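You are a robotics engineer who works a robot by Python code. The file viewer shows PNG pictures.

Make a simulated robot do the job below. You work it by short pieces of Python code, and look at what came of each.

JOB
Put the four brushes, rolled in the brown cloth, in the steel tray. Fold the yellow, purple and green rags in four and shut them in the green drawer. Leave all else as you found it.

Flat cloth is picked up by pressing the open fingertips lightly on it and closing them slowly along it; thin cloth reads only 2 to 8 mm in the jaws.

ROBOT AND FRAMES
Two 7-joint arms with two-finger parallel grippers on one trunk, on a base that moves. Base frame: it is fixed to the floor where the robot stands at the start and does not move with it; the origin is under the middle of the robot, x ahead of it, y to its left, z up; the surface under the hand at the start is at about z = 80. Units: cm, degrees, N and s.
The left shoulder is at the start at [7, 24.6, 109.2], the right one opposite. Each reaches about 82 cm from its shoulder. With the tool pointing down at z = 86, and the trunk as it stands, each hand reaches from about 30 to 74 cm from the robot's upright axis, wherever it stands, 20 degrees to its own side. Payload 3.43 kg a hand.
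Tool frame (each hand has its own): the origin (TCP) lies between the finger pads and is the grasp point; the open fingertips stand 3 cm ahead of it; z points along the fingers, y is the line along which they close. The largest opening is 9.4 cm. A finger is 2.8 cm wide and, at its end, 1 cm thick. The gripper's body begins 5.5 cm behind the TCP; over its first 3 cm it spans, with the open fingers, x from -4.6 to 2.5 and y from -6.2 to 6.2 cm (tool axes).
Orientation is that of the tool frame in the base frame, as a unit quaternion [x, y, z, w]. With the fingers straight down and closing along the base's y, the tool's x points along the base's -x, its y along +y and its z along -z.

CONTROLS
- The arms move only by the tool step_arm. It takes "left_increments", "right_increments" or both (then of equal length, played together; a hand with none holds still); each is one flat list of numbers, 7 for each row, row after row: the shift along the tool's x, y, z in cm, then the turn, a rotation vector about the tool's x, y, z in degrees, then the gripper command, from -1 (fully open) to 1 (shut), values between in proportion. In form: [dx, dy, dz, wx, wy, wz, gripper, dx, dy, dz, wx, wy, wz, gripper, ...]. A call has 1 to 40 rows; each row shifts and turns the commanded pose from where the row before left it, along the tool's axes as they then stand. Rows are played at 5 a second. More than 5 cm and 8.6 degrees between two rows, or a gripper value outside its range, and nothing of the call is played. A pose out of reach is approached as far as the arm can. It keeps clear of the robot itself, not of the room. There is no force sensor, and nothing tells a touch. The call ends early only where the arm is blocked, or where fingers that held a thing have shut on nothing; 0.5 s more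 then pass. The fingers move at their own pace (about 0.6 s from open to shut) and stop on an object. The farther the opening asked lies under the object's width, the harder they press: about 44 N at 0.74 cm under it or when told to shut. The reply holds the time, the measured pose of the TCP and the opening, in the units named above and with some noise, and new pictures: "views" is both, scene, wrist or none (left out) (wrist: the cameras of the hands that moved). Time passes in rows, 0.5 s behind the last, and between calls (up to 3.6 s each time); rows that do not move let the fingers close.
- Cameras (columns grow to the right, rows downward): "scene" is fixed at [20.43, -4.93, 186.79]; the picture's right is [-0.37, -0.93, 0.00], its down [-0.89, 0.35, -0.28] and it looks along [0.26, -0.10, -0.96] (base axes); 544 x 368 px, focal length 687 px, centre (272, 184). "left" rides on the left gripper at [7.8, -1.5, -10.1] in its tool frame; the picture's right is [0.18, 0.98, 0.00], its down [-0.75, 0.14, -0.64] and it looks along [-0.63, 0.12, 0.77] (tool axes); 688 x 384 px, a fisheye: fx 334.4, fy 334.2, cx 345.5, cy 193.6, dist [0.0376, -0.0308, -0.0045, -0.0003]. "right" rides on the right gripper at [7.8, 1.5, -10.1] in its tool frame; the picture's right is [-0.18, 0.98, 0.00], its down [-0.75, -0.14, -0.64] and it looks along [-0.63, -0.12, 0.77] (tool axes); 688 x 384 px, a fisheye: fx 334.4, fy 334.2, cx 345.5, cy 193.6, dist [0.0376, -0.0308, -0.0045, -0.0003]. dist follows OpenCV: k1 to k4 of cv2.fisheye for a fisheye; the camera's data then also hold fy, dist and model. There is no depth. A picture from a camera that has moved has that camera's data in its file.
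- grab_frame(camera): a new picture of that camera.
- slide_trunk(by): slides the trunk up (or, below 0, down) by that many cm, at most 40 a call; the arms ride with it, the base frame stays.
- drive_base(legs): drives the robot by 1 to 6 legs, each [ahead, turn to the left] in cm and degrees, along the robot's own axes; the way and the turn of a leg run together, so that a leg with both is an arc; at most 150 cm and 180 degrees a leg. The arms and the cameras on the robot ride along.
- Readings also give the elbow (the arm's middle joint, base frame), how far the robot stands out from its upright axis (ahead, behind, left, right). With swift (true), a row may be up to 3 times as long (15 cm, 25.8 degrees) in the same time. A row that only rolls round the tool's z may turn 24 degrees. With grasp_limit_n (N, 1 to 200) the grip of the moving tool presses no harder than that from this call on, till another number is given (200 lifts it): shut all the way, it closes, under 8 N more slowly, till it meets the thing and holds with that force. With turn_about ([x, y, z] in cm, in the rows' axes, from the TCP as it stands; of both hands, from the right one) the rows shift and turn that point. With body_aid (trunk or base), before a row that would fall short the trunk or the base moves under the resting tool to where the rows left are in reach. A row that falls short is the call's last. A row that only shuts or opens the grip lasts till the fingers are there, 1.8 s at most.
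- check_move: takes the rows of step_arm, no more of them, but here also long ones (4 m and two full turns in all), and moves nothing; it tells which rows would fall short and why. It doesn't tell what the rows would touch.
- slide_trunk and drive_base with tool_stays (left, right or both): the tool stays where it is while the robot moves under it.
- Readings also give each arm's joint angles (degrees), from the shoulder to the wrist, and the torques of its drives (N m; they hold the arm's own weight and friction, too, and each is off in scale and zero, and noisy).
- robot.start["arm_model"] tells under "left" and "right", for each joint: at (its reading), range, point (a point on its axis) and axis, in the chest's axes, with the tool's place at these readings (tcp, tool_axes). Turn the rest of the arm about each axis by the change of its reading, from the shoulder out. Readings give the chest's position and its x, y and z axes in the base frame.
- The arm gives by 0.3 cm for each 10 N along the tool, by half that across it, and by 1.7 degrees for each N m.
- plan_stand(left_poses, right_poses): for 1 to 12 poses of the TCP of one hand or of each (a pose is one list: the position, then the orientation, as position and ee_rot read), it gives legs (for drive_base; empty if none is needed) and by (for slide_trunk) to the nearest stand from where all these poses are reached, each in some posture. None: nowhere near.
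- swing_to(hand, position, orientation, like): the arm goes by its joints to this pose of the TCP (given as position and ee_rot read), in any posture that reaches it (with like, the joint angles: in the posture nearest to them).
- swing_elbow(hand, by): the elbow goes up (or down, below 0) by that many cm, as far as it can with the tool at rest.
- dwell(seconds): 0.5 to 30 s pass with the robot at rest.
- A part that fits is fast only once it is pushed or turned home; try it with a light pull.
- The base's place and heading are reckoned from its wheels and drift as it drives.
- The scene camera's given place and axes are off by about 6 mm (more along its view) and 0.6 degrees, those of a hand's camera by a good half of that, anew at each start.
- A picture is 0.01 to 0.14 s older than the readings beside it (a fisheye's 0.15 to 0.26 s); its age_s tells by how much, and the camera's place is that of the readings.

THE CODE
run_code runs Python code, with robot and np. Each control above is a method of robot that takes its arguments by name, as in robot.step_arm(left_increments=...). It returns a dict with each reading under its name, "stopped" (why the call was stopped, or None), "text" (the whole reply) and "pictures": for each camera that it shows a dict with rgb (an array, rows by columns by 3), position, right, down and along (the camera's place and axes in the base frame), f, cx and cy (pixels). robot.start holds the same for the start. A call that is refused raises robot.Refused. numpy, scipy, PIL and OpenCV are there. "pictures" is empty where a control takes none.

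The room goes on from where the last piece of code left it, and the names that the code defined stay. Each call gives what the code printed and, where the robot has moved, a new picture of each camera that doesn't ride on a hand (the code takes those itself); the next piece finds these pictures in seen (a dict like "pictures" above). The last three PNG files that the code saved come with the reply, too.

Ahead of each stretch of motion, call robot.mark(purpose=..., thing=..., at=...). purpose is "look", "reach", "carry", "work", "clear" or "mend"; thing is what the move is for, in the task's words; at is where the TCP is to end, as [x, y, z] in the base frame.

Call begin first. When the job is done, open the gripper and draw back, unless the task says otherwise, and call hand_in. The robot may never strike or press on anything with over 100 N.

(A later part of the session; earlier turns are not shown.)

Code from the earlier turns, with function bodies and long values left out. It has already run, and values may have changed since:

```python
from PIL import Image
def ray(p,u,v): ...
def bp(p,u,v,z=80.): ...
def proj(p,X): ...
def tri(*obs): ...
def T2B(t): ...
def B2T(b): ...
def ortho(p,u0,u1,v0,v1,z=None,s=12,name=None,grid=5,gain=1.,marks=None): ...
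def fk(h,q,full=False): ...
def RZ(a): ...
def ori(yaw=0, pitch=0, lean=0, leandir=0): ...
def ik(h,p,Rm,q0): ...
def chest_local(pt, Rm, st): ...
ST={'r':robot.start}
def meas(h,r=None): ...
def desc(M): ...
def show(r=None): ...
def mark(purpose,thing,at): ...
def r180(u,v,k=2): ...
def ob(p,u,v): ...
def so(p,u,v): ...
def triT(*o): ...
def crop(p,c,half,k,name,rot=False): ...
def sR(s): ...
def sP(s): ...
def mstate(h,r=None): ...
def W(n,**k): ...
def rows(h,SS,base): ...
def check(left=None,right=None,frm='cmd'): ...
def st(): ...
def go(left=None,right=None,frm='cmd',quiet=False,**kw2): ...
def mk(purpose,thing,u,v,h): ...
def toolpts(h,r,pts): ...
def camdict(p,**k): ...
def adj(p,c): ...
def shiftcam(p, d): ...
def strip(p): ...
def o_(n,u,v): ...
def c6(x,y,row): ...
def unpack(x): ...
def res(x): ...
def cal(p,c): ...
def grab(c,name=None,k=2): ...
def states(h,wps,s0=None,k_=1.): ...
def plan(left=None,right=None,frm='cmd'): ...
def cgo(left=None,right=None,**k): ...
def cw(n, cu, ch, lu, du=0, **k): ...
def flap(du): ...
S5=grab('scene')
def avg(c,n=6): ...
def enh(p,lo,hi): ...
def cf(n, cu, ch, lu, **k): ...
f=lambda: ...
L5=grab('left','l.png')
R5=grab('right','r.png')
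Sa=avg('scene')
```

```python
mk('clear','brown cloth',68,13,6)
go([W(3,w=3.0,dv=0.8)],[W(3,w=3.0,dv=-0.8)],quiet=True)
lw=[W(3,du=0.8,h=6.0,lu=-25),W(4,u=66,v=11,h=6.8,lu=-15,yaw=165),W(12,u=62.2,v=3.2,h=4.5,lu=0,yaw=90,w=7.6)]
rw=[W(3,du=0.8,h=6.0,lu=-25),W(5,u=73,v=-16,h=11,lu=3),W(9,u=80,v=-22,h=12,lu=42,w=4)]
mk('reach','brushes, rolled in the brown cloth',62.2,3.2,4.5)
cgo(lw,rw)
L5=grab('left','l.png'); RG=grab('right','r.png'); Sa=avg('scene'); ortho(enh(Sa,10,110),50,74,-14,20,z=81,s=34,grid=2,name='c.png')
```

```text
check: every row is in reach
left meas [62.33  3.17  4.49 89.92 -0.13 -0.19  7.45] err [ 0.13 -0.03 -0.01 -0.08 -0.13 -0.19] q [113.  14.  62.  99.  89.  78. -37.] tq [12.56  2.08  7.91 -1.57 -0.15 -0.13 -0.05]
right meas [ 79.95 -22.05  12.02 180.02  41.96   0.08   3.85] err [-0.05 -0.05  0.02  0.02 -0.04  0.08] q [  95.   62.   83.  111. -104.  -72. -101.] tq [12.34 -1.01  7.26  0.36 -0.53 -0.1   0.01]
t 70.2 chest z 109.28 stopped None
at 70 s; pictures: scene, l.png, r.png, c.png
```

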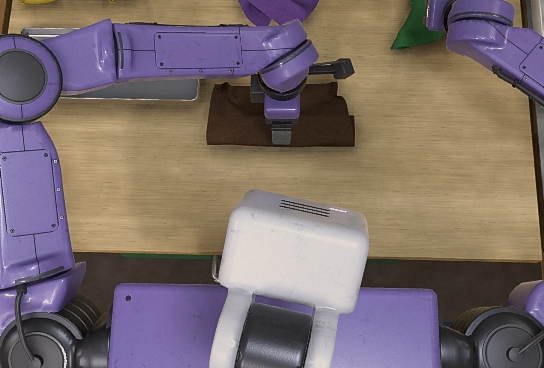

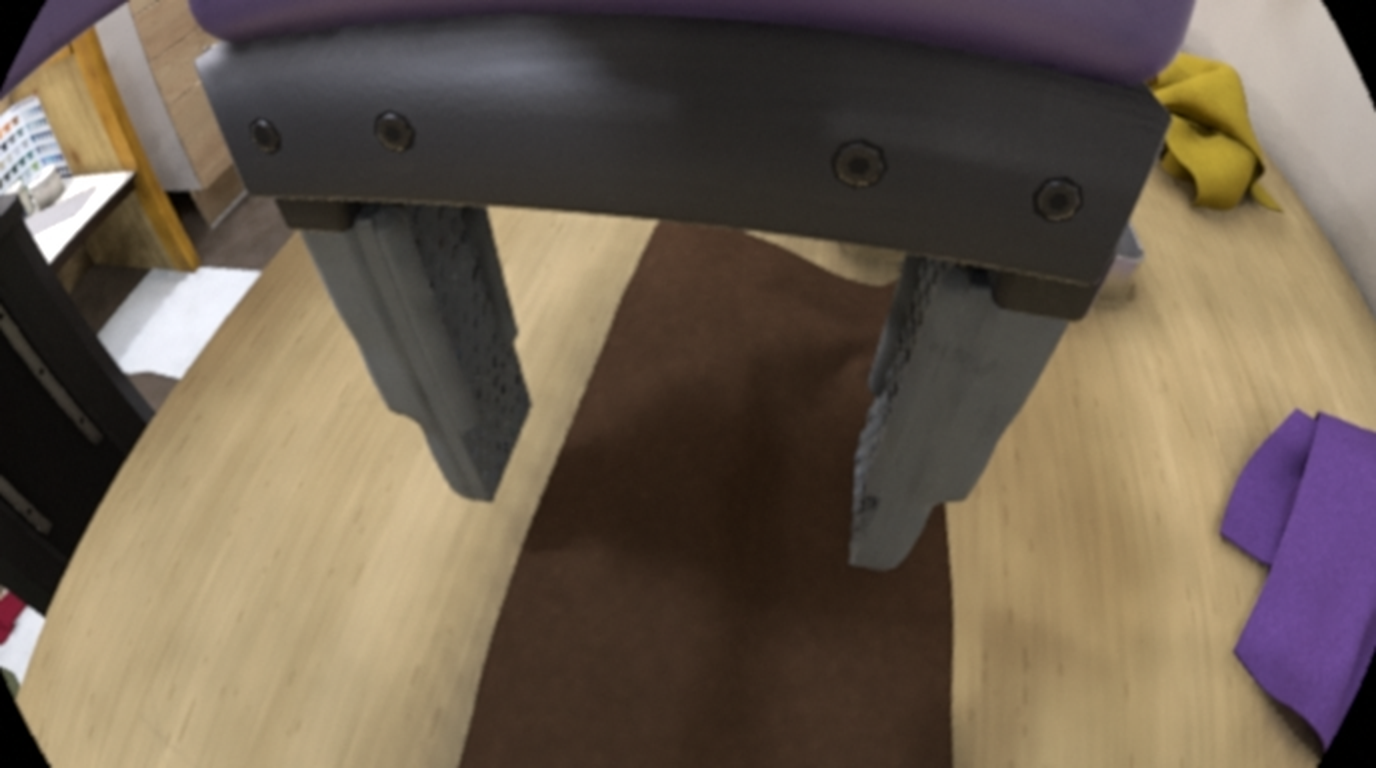

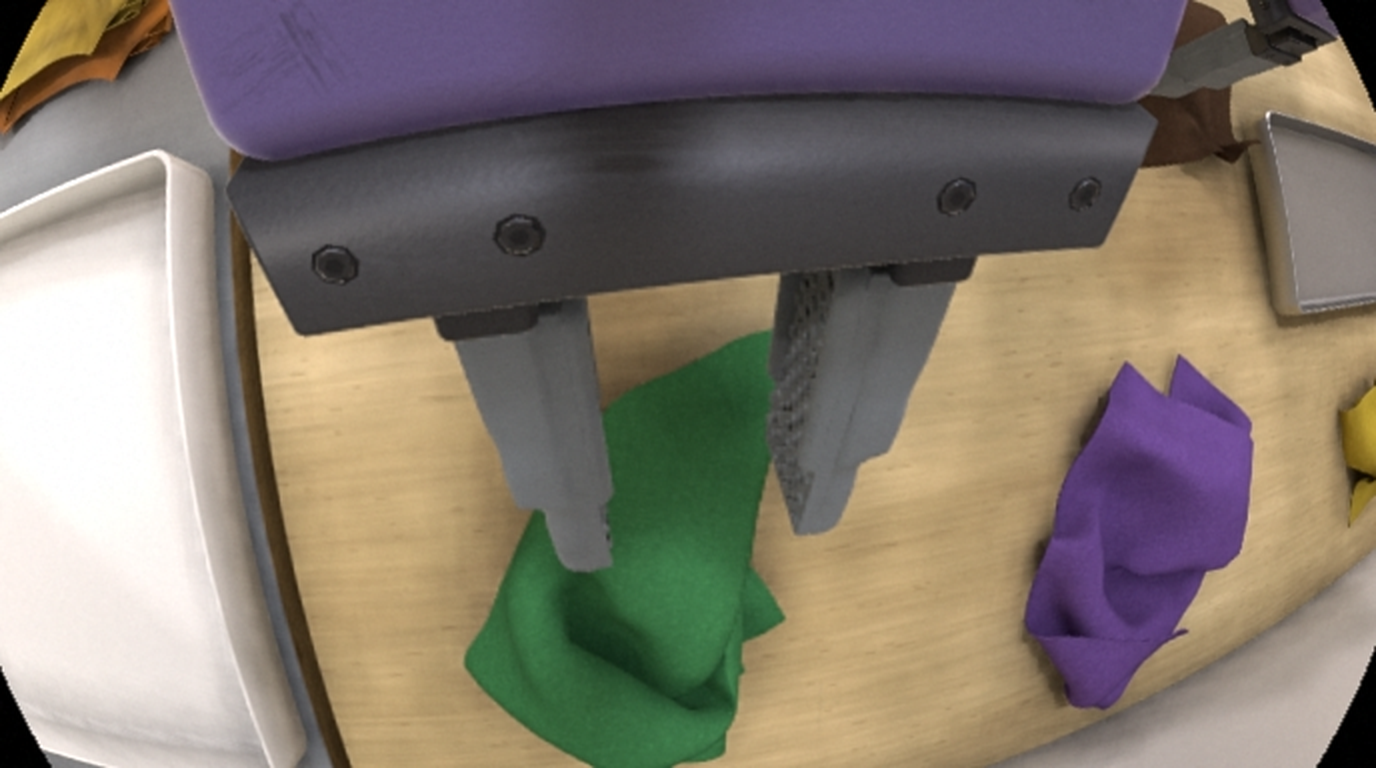

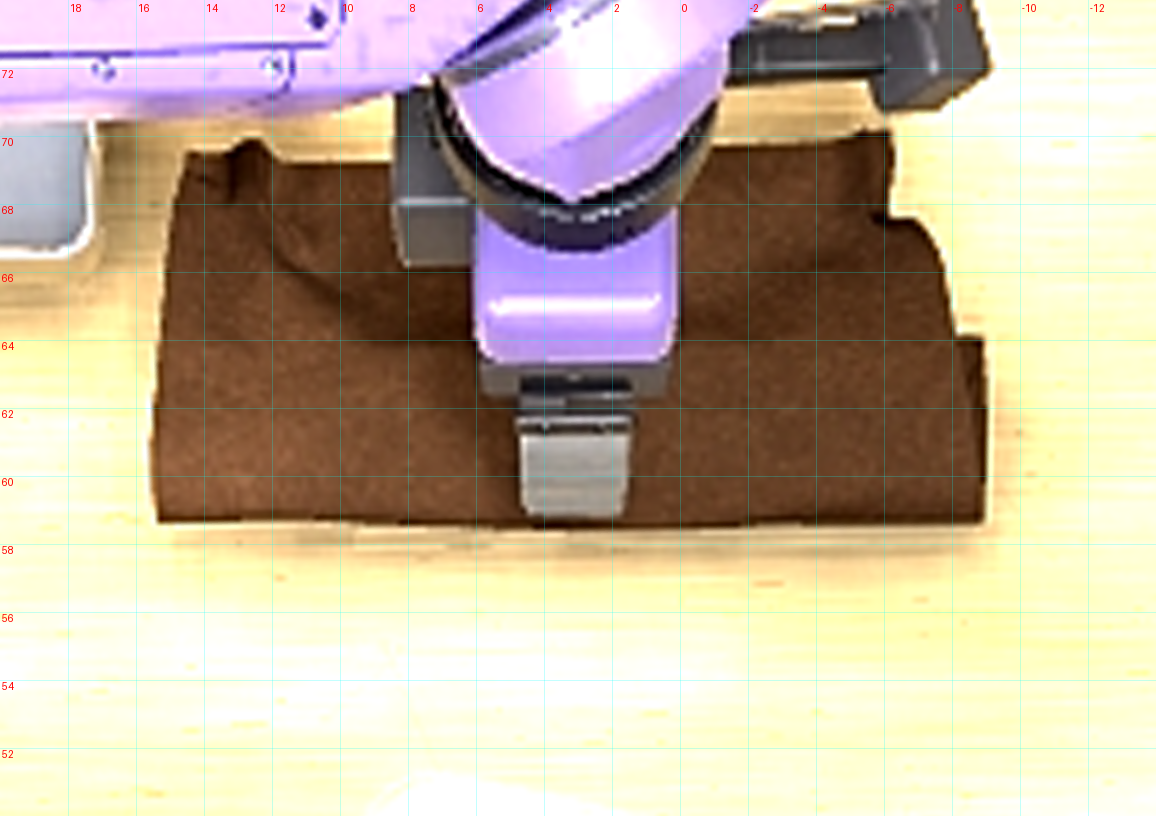

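```python
mk('reach','brushes, rolled in the brown cloth',61.4,3.2,0.3)
cgo([W(3,u=61.4,h=2.2),W(4,h=0.3)],quiet=True)
go([W(6,w=0),W(3)],grasp_limit_n=14)
L5=grab('left','l.png'); Sa=avg('scene'); ortho(enh(Sa,10,110),50,74,-14,20,z=81,s=34,grid=2,name='c.png')
```

```text
check: every row is in reach
left meas [61.49  3.16  0.41 89.76  0.03 -0.16  3.97] err [ 0.09 -0.04  0.11 -0.24  0.03 -0.16] q [109.  12.  60. 100.  86.  73. -32.] tq [11.6   1.65  6.53 -1.2  -0.1   0.05  0.02]
right meas [ 79.92 -22.06  12.04 180.02  41.96   0.08   3.85] err [-0.08 -0.06  0.04  0.02 -0.04  0.08] q [  95.   62.   83.  111. -104.  -72. -101.] tq [12.43 -1.35  7.18  0.36 -0.53 -0.08 -0.02]
t 76.1 chest z 109.28 stopped None
at 79 s; pictures: scene, l.png, c.png
```

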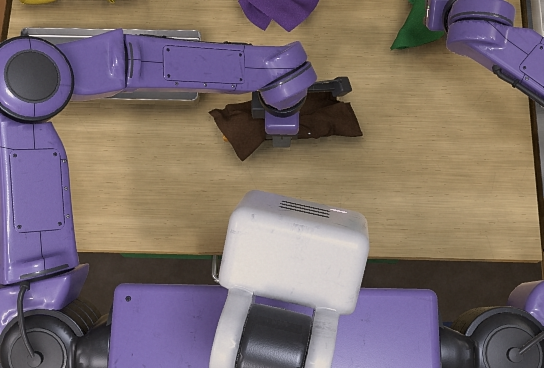

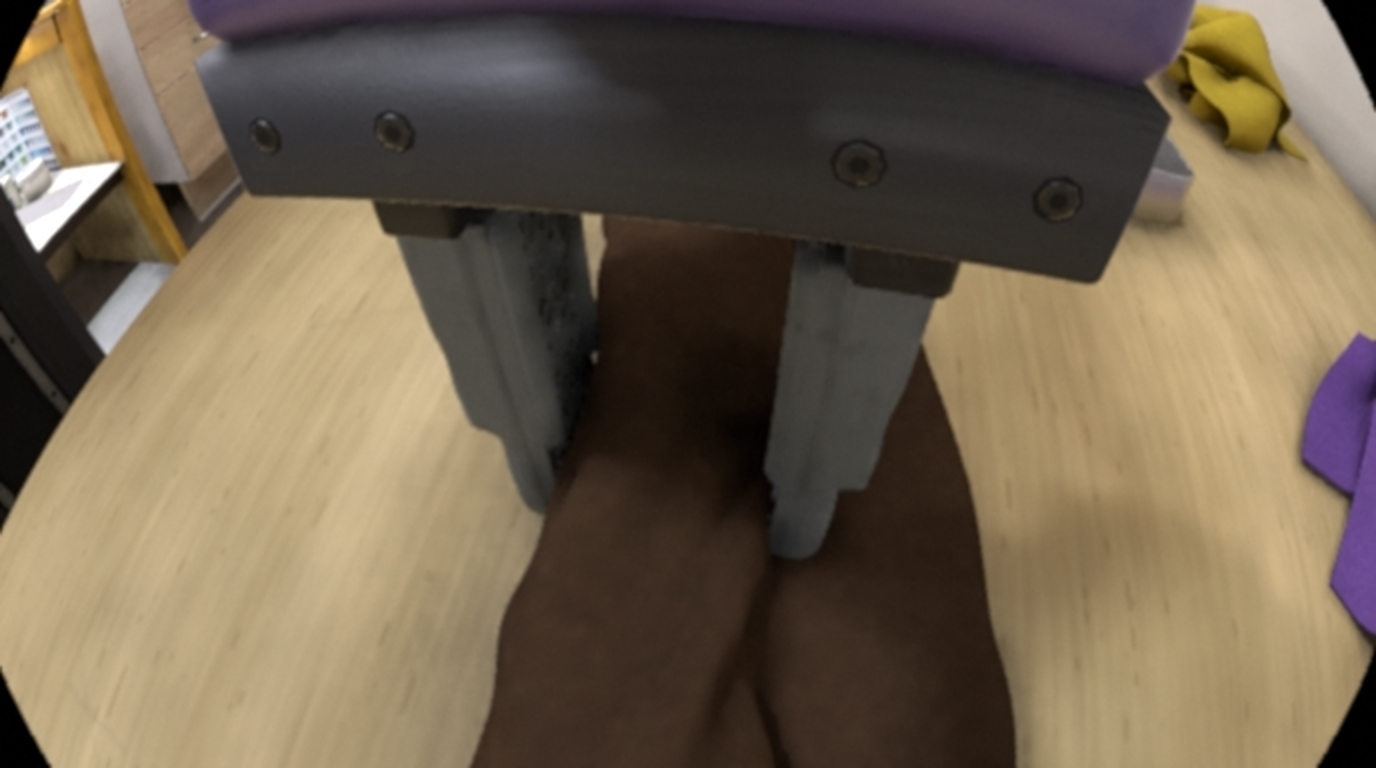

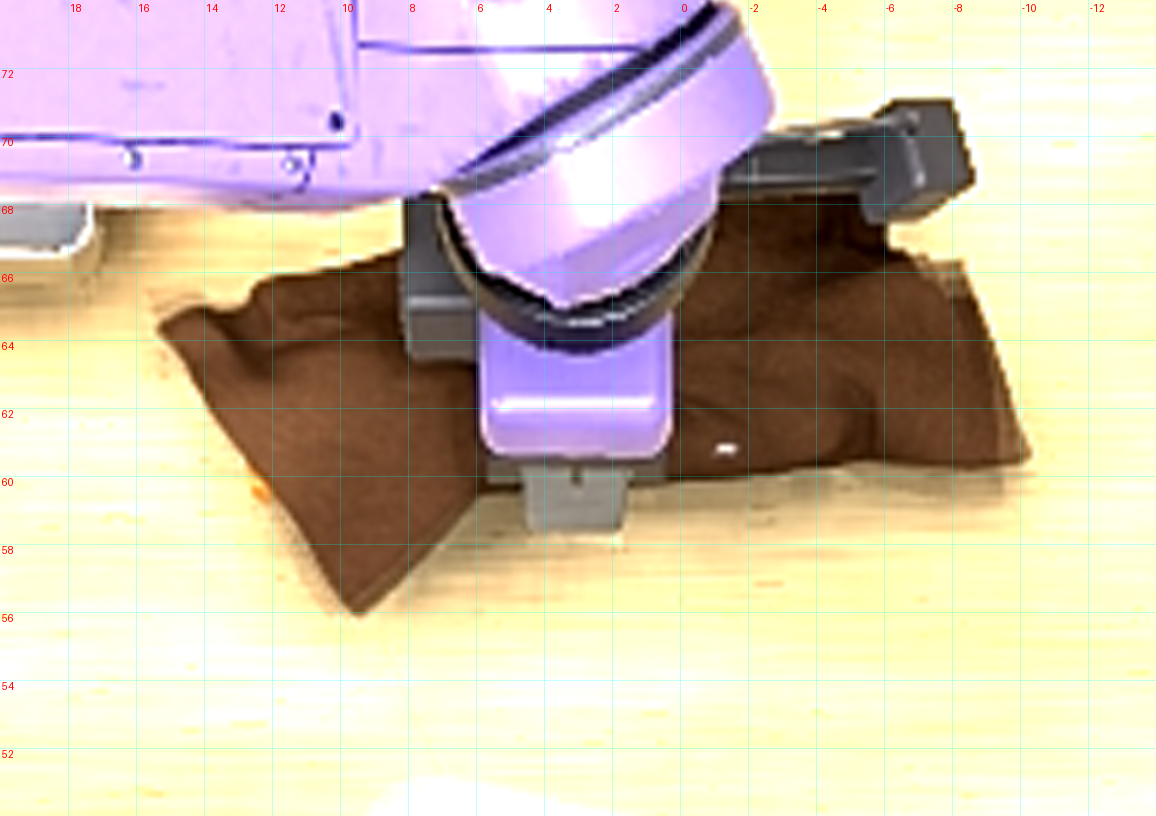

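```python
r=robot.grab_frame(camera='scene'); print(r['text'])
S6=grab('scene'); L6=grab('left','l.png'); R6=grab('right','r.png')
ortho(enh(S6,10,150),50,74,-14,20,z=81,s=34,grid=2,name='c.png')
```

```text
taken
at 84 s; pictures: l.png, r.png, c.png
```

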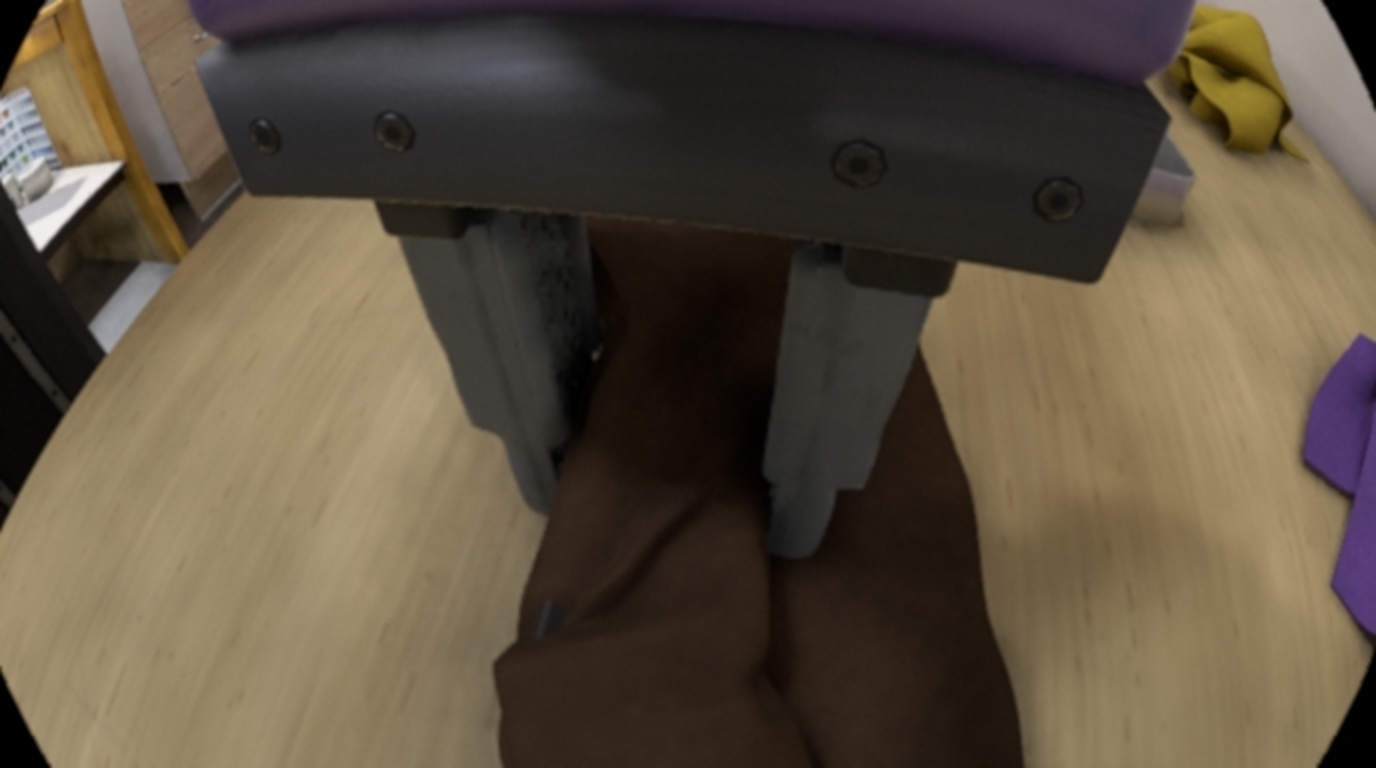

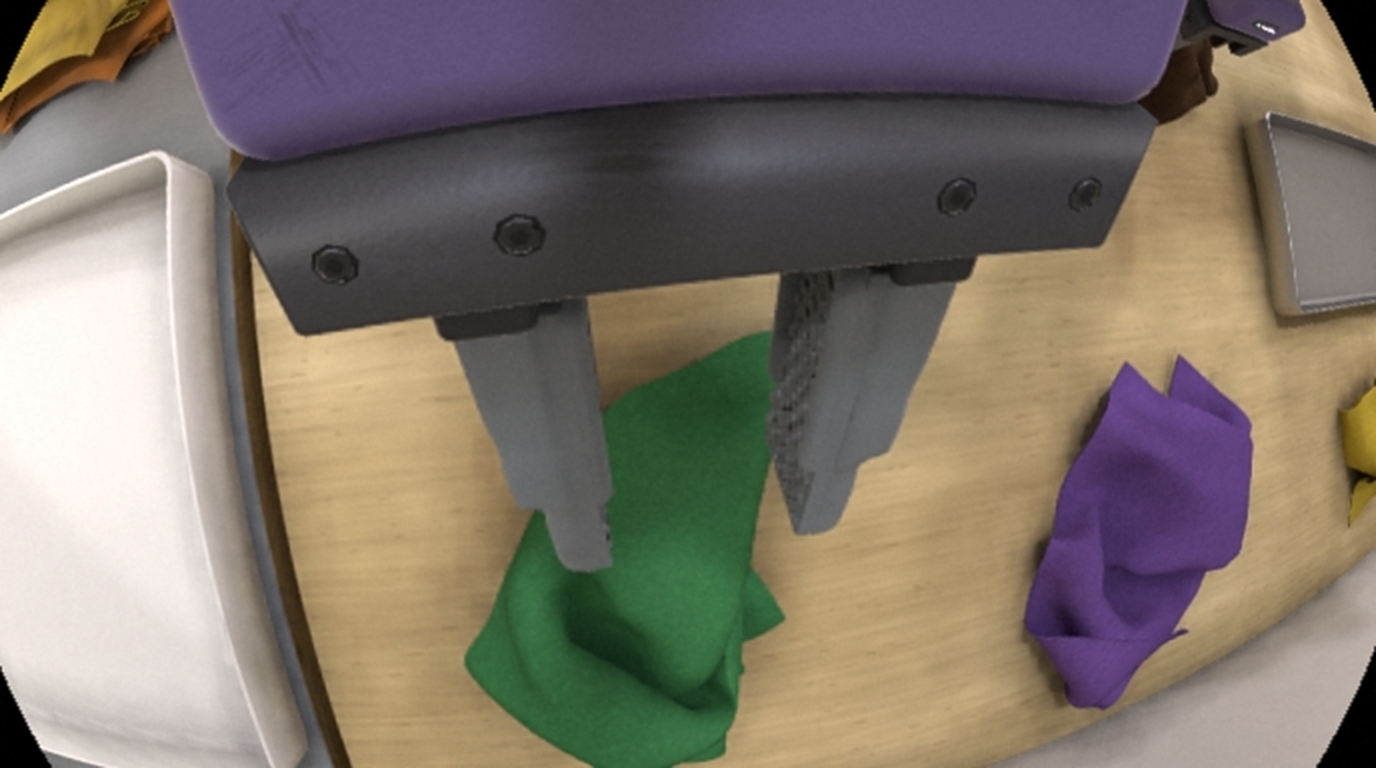

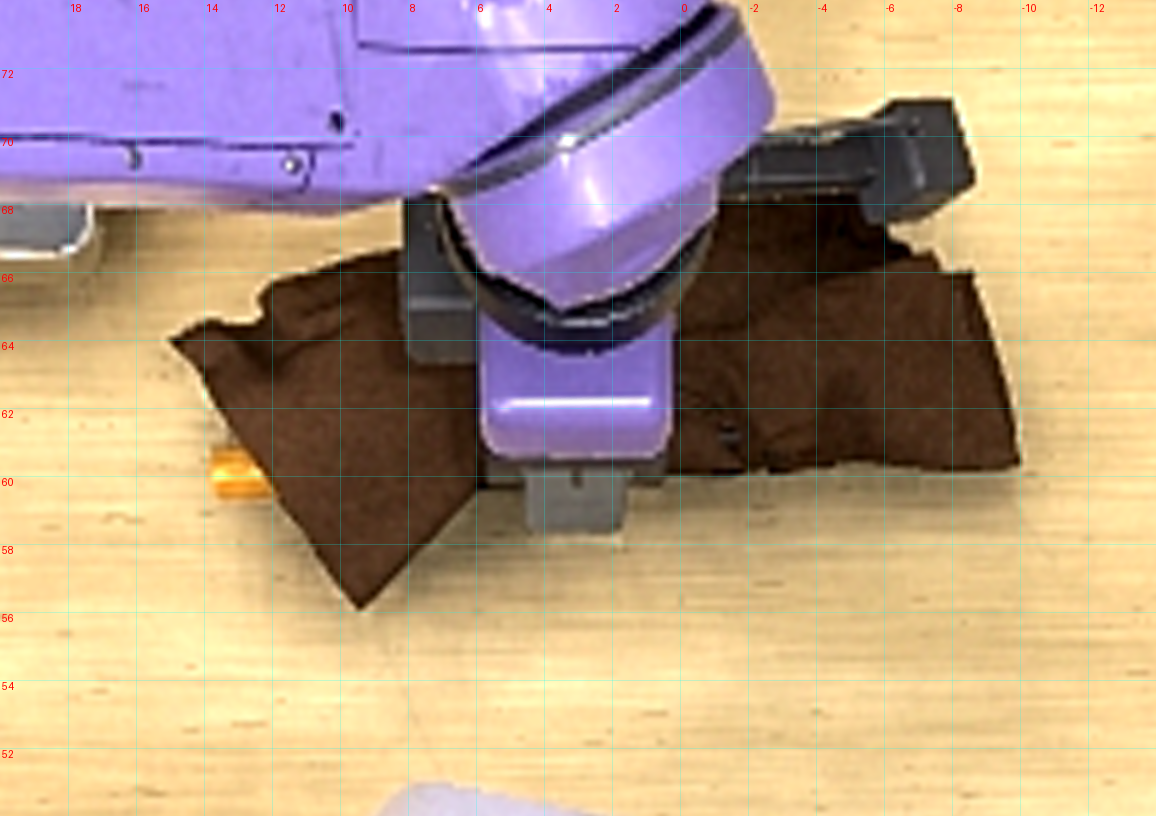

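```python
mk('mend','brushes, rolled in the brown cloth',61.4,3.2,6)
go([W(2,w=7.0,h=0.6),W(4,h=6.5)])
S6=grab('scene'); L6=grab('left','l.png')
ortho(enh(S6,10,150),50,74,-14,20,z=81,s=34,grid=2,name='c.png')
```

```text
left meas [61.54  3.18  6.5  89.92 -0.06 -0.1   7.01] err [ 0.14 -0.02  0.   -0.08 -0.06 -0.1 ] q [115.  15.  63. 101.  90.  80. -37.] tq [13.16  3.47  7.74 -2.03 -0.09  0.04 -0.06]
right meas [ 79.95 -22.07  12.02 180.04  41.92   0.09   3.85] err [-0.05 -0.07  0.02  0.04 -0.08  0.09] q [  95.   62.   83.  111. -104.  -72. -101.] tq [12.48 -1.27  7.27  0.34 -0.56 -0.07 -0.01]
t 85.6 chest z 109.28 stopped None
at 86 s; pictures: scene, l.png, c.png
```

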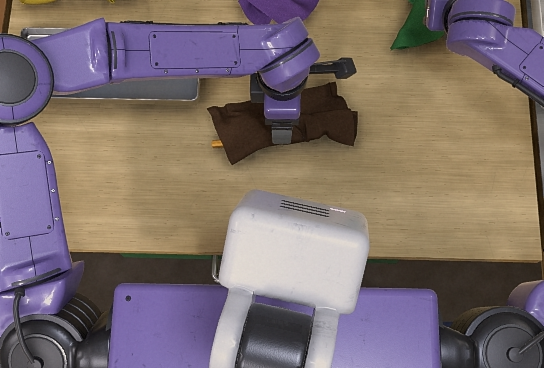

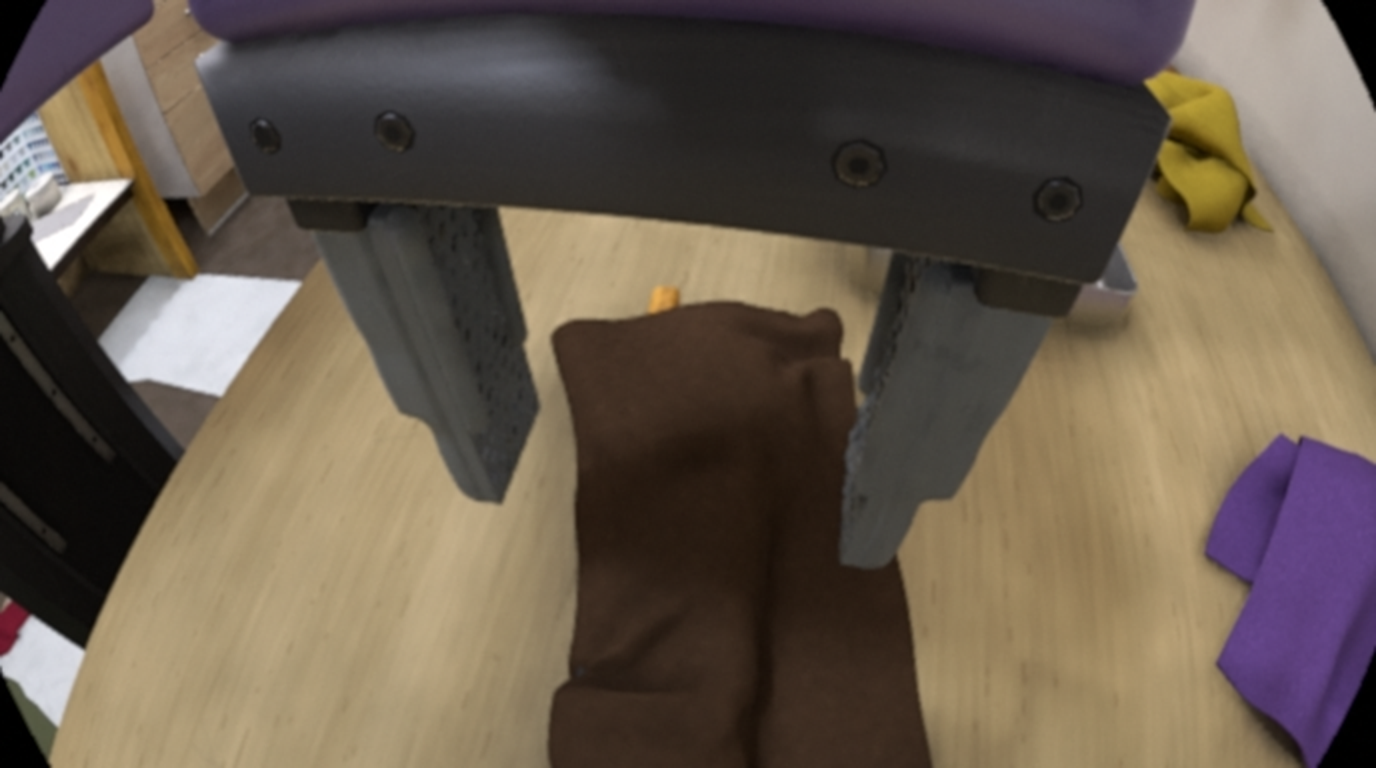

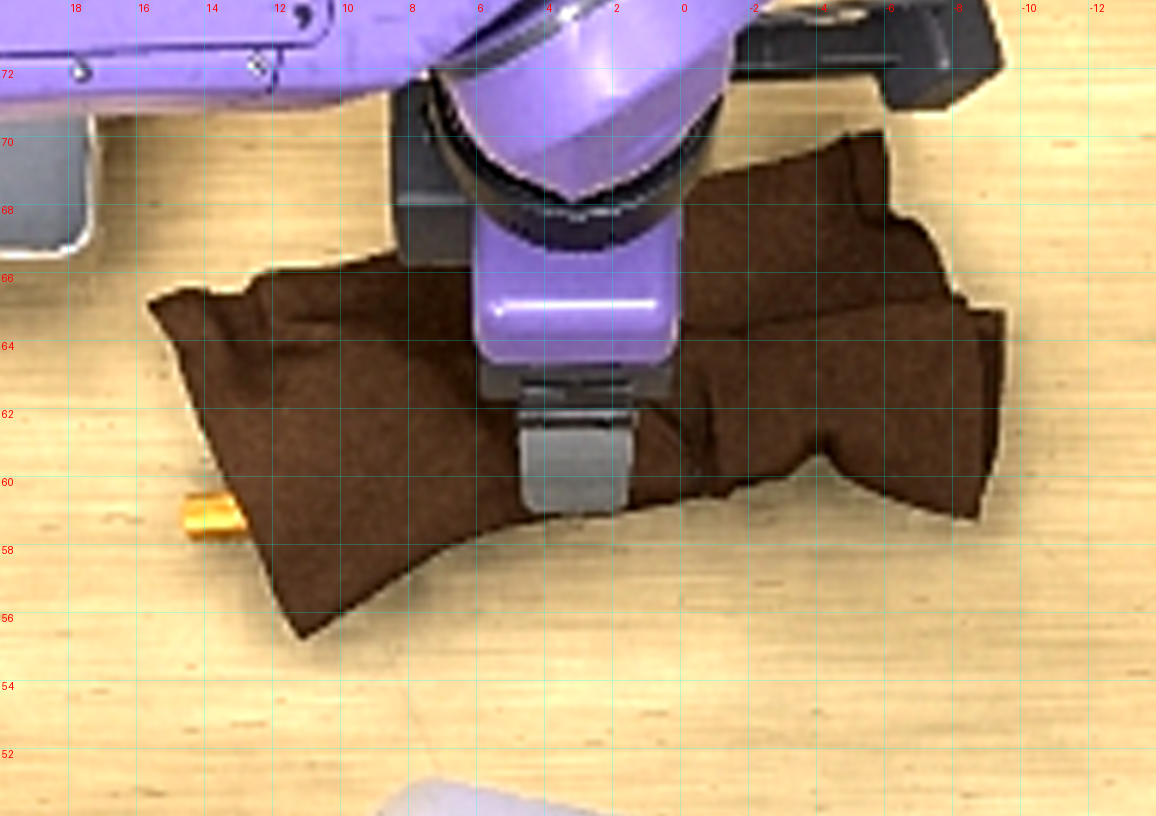

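```python
S7=grab('scene'); L7=avg('left',3)
im=Image.fromarray(enh(L7,10,130)['rgb']).rotate(180).crop((240,130,480,384)); im.resize((im.width*5,im.height*5),Image.BICUBIC).save('l.png')
ortho(enh(S7,10,150),50,74,-14,20,z=81,s=34,grid=2,name='c.png')
```

```text
at 86 s; pictures: l.png, c.png
```

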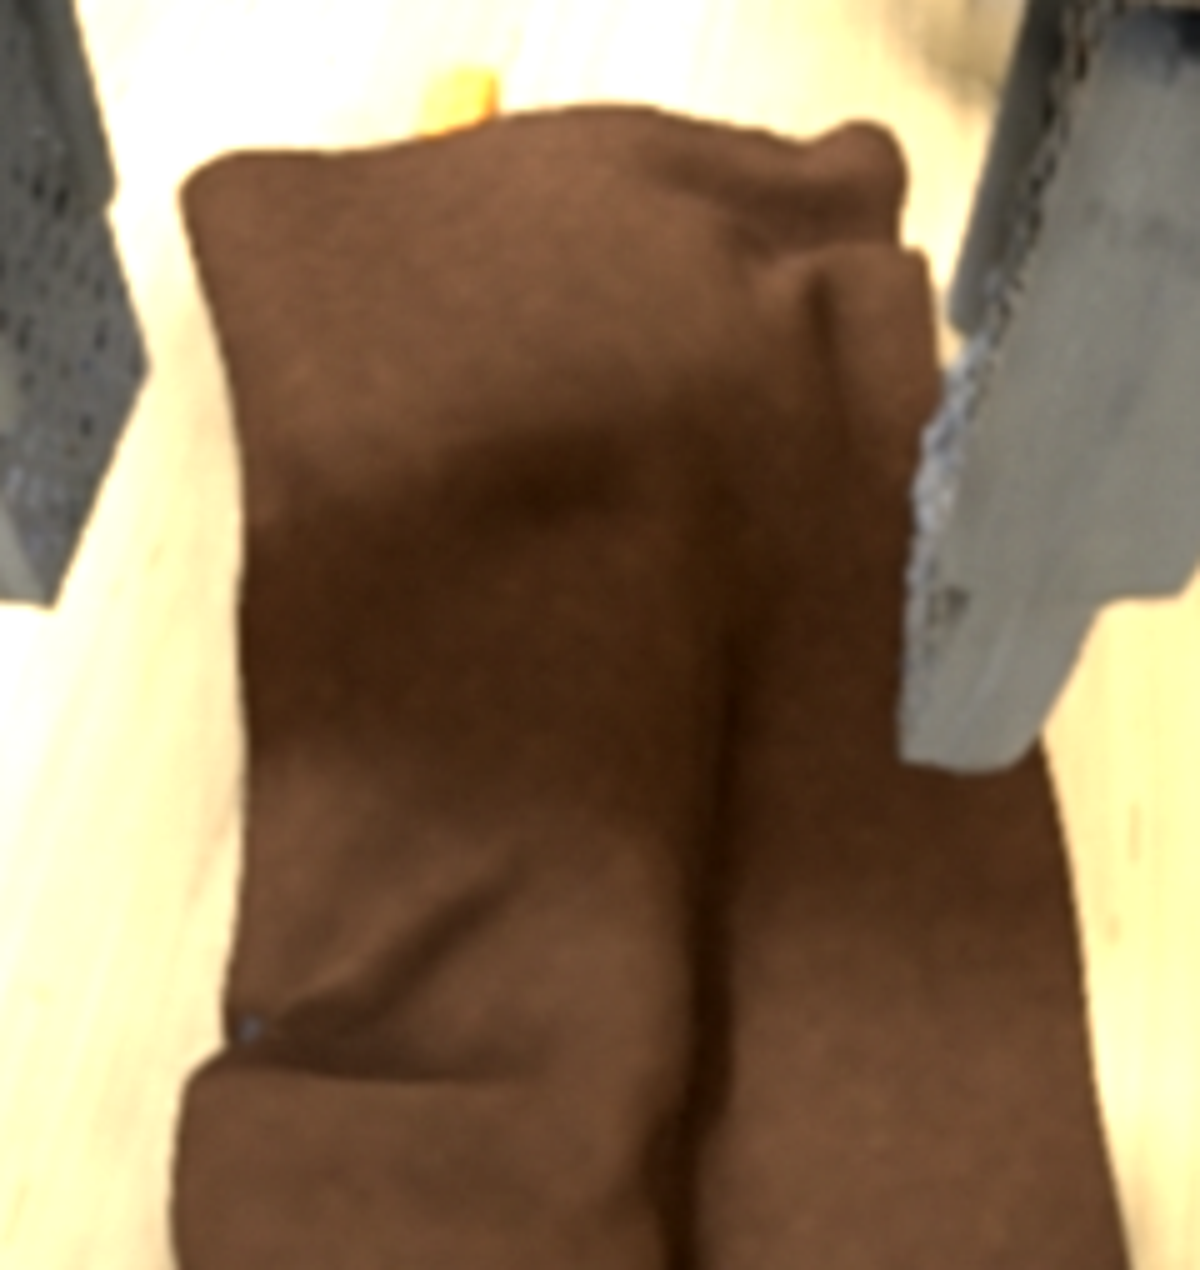

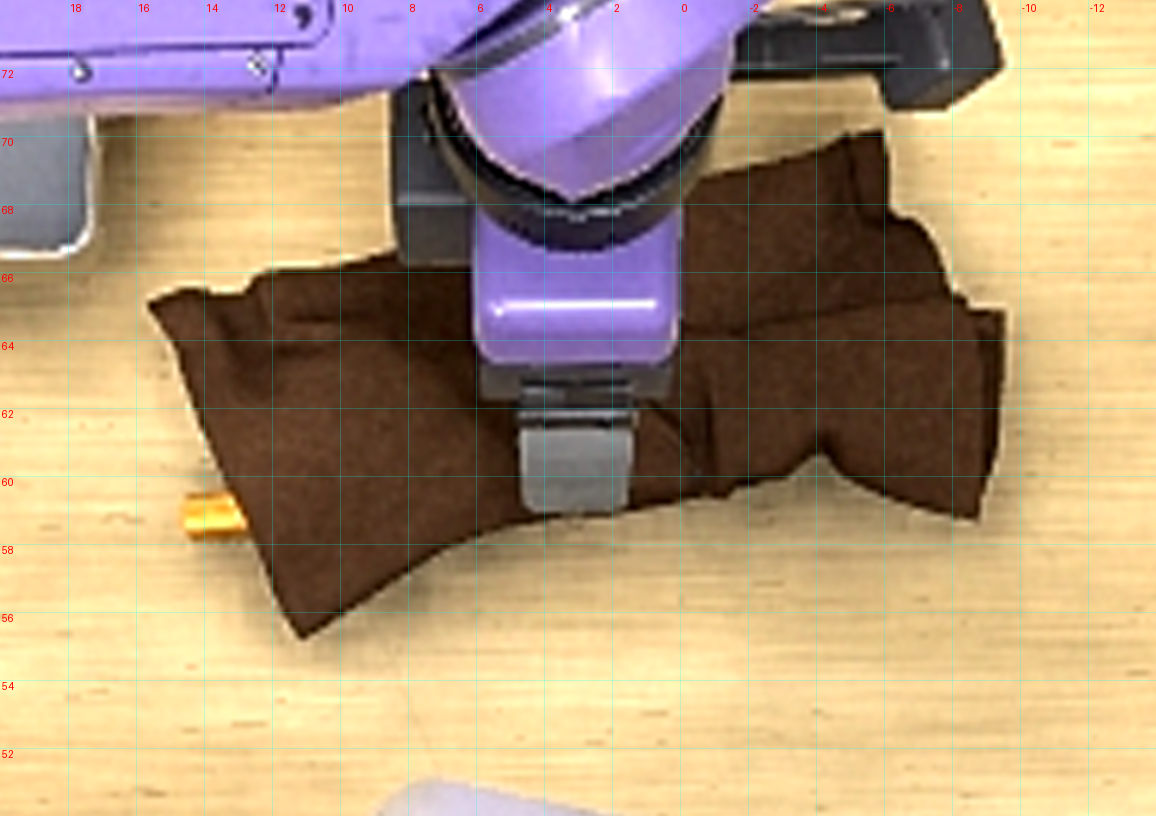

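```python
mk('mend','brown cloth',66.7,11.2,3)
lw=[W(13,u=66.8,v=11.2,h=3.2,yaw=190,w=2.5)]
rw=[W(4,u=76,v=-18,h=11,lu=30),W(9,u=70.3,v=-3.9,h=3.2,yaw=190,lu=0,w=2.5)]
cgo(lw,rw)
L5=grab('left','l.png'); R5=grab('right','r.png')
ortho(enh(L5,10,150),56,76,-12,20,z=80.2,s=34,grid=2,name='c.png',marks=[(66.8,11.2),(70.3,-3.9)])
```

```text
check: every row is in reach
left meas [ 66.91  11.22   3.23 190.02  -0.3   -0.21   2.51] err [ 0.11  0.02  0.03  0.02 -0.3  -0.21] q [113.  24.  57.  98.  88.  77.  52.] tq [13.48  1.01  7.52 -1.74 -0.18 -0.04 -0.01]
right meas [ 70.21  -4.     3.24 190.02   0.21  -0.3    2.69] err [-0.09 -0.1   0.04  0.02  0.21 -0.3 ] q [ 93.  27.  80.  90. -58. -98. -98.] tq [15.05 -1.26  6.83 -0.12  0.02 -0.22 -0.05]
t 89.3 chest z 109.29 stopped None
at 90 s; pictures: scene, l.png, r.png, c.png
```

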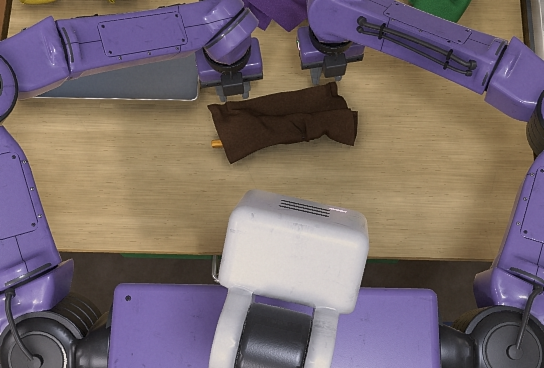

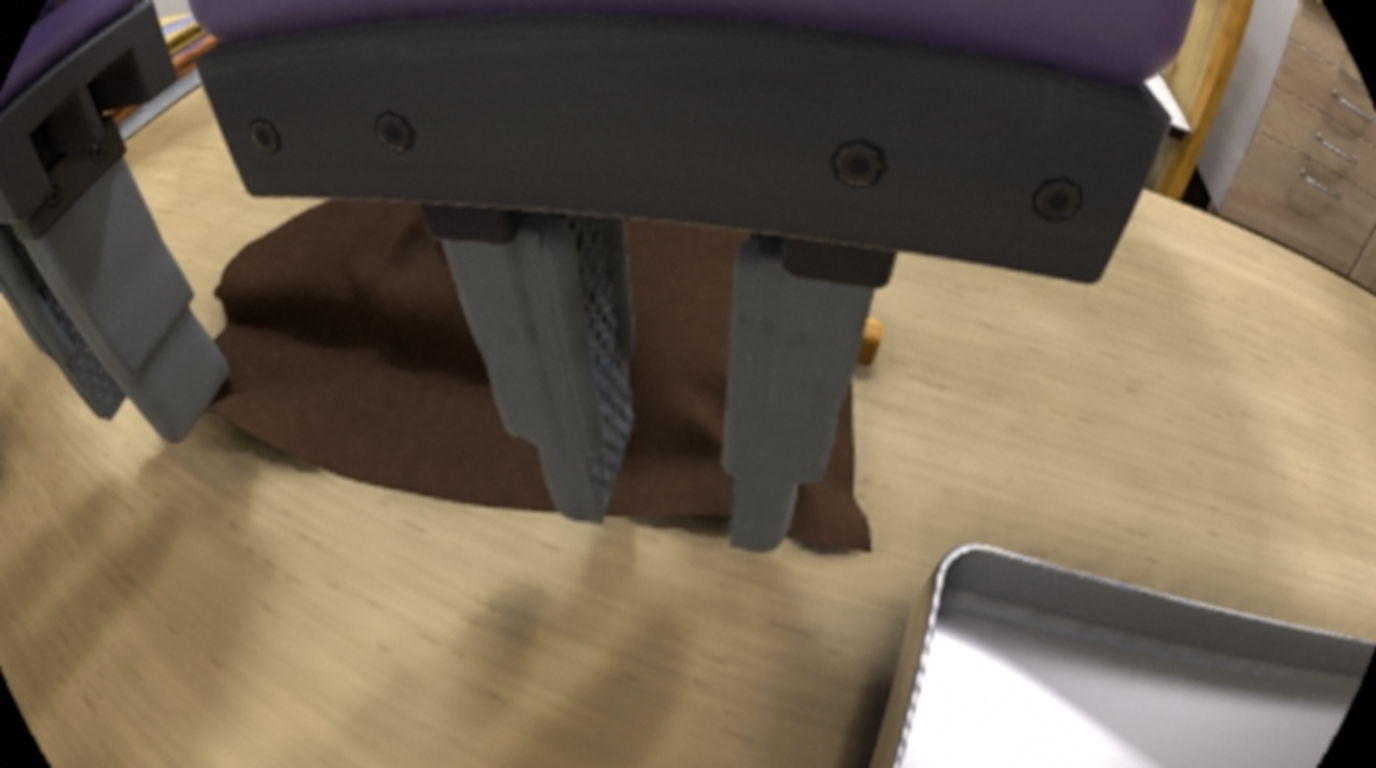

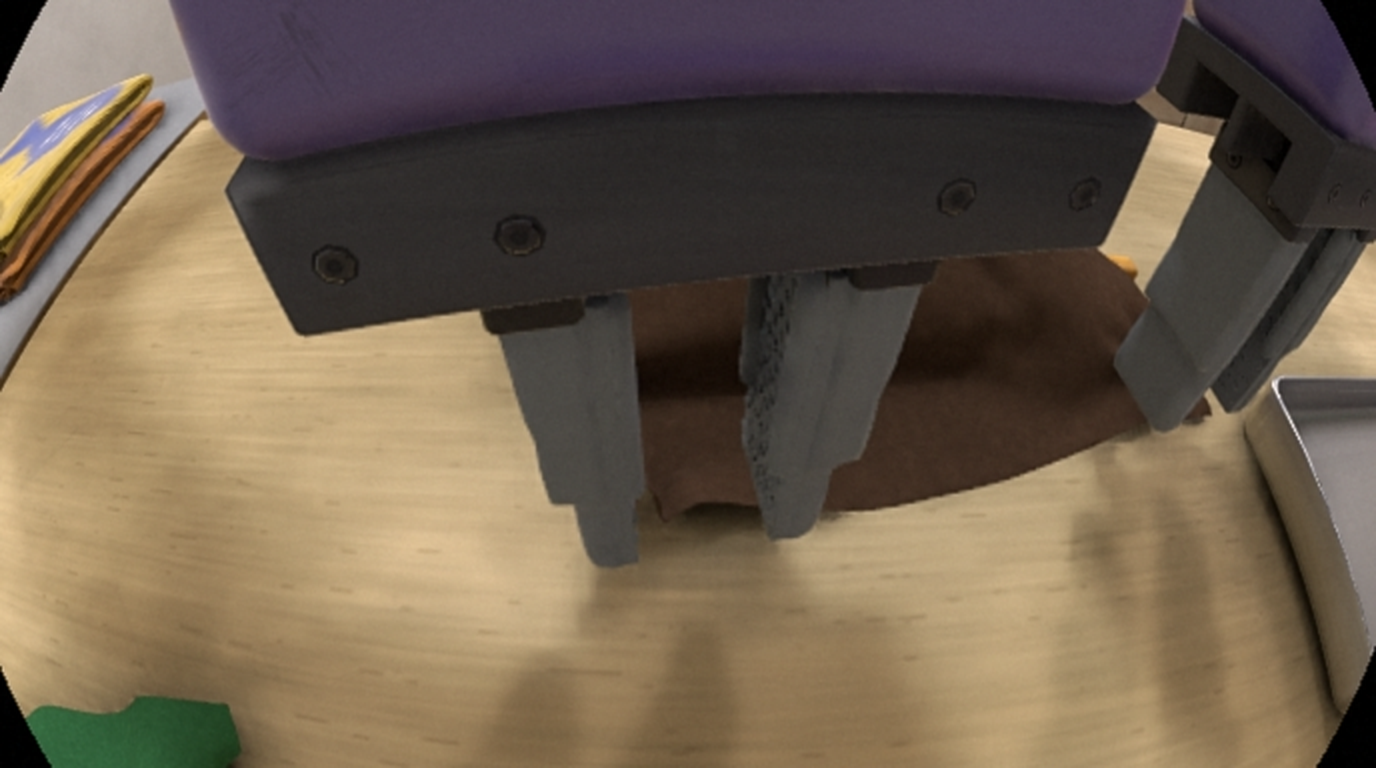

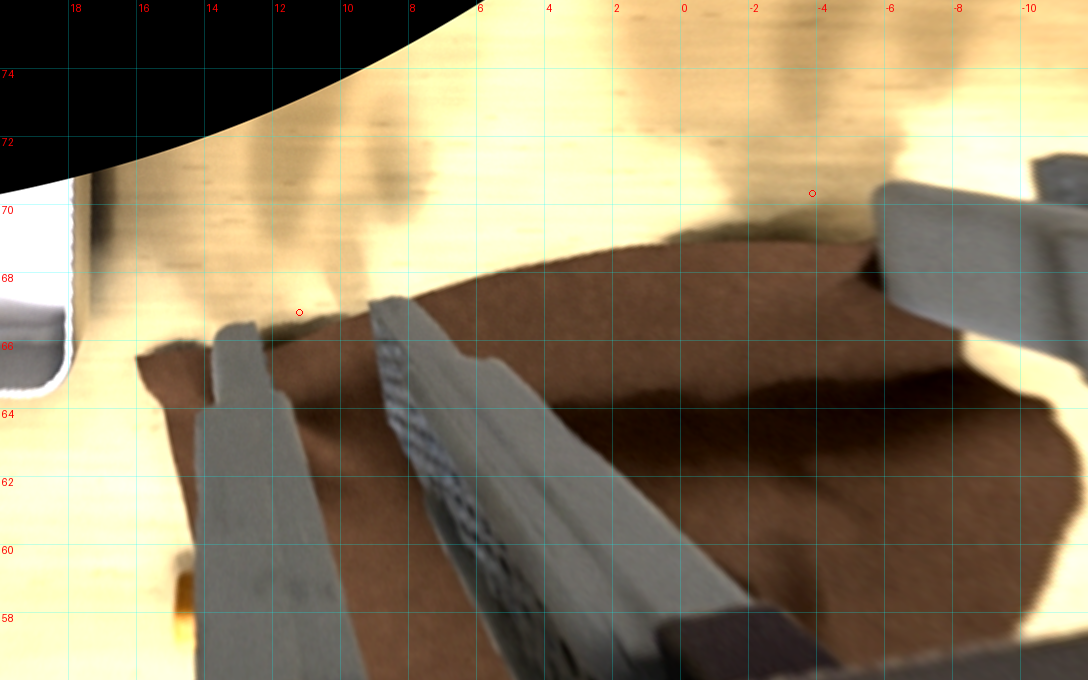

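```python
mk('mend','brown cloth',66.3,11.2,-0.1)
cgo([W(3,u=66.3,h=0.9),W(3,h=-0.12)],[W(3,u=69.5,v=-3.7,h=0.9),W(3,h=-0.17)],quiet=True,grasp_limit_n=30)
cgo([W(6,dv=-0.3,w=0),W(2)],[W(6,dv=0.3,w=0),W(2)])
assert ST['r']['left_width']>0.1 and ST['r']['right_width']>0.1
mk('mend','brown cloth',51,11,7.5)
cgo([W(4,u=64.5,h=5),W(4,u=59,h=8.5,yaw=186),W(5,u=51,v=11.3,h=7.5,yaw=182,lu=-3)],[W(4,u=67,h=5.5),W(4,u=60.5,h=9.2,yaw=186),W(5,u=51.5,v=-3.5,h=8,yaw=182,lu=-3)])
L5=grab('left','l.png'); R5=grab('right','r.png'); S7=grab('scene')
ortho(enh(S7,10,150),50,74,-14,20,z=81,s=34,grid=2,name='c.png')
```

```text
check: every row is in reach
check: every row is in reach
left meas [ 66.42  10.86   0.1  190.02   0.03  -0.11   0.17] err [ 0.12 -0.04  0.22  0.02  0.03 -0.11] q [109.  23.  56.  98.  86.  74.  55.] tq [11.86  1.66  5.75 -1.01 -0.26  0.11 -0.02]
right meas [ 69.41  -3.41   0.03 190.02   0.25  -0.05   0.16] err [-0.09 -0.01  0.2   0.02  0.25 -0.05] q [ 90.  27.  79.  90. -62. -94. -98.] tq [13.86 -0.22  6.    0.62 -0.17 -0.31 -0.06]
t 95.4 chest z 109.14 stopped None
check: every row is in reach
left meas [ 51.09  11.18   7.53 182.25  -2.81  -0.04   0.18] err [ 0.09 -0.12  0.03  0.25  0.19 -0.04] q [124.  33.  61. 130.  88.  78.  65.] tq [ 9.5   0.54  5.79 -0.88 -0.14  0.57  0.  ]
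right meas [ 51.37  -3.51   8.06 181.89  -2.97   0.17   0.16] err [-0.13 -0.01  0.06 -0.11  0.03  0.17] q [105.  38.  78. 128. -50. -96. -65.] tq [11.42 -0.44  4.78 -0.66  0.05 -0.9  -0.08]
t 99.1 chest z 109.34 stopped None
at 101 s; pictures: scene, l.png, r.png, c.png
```

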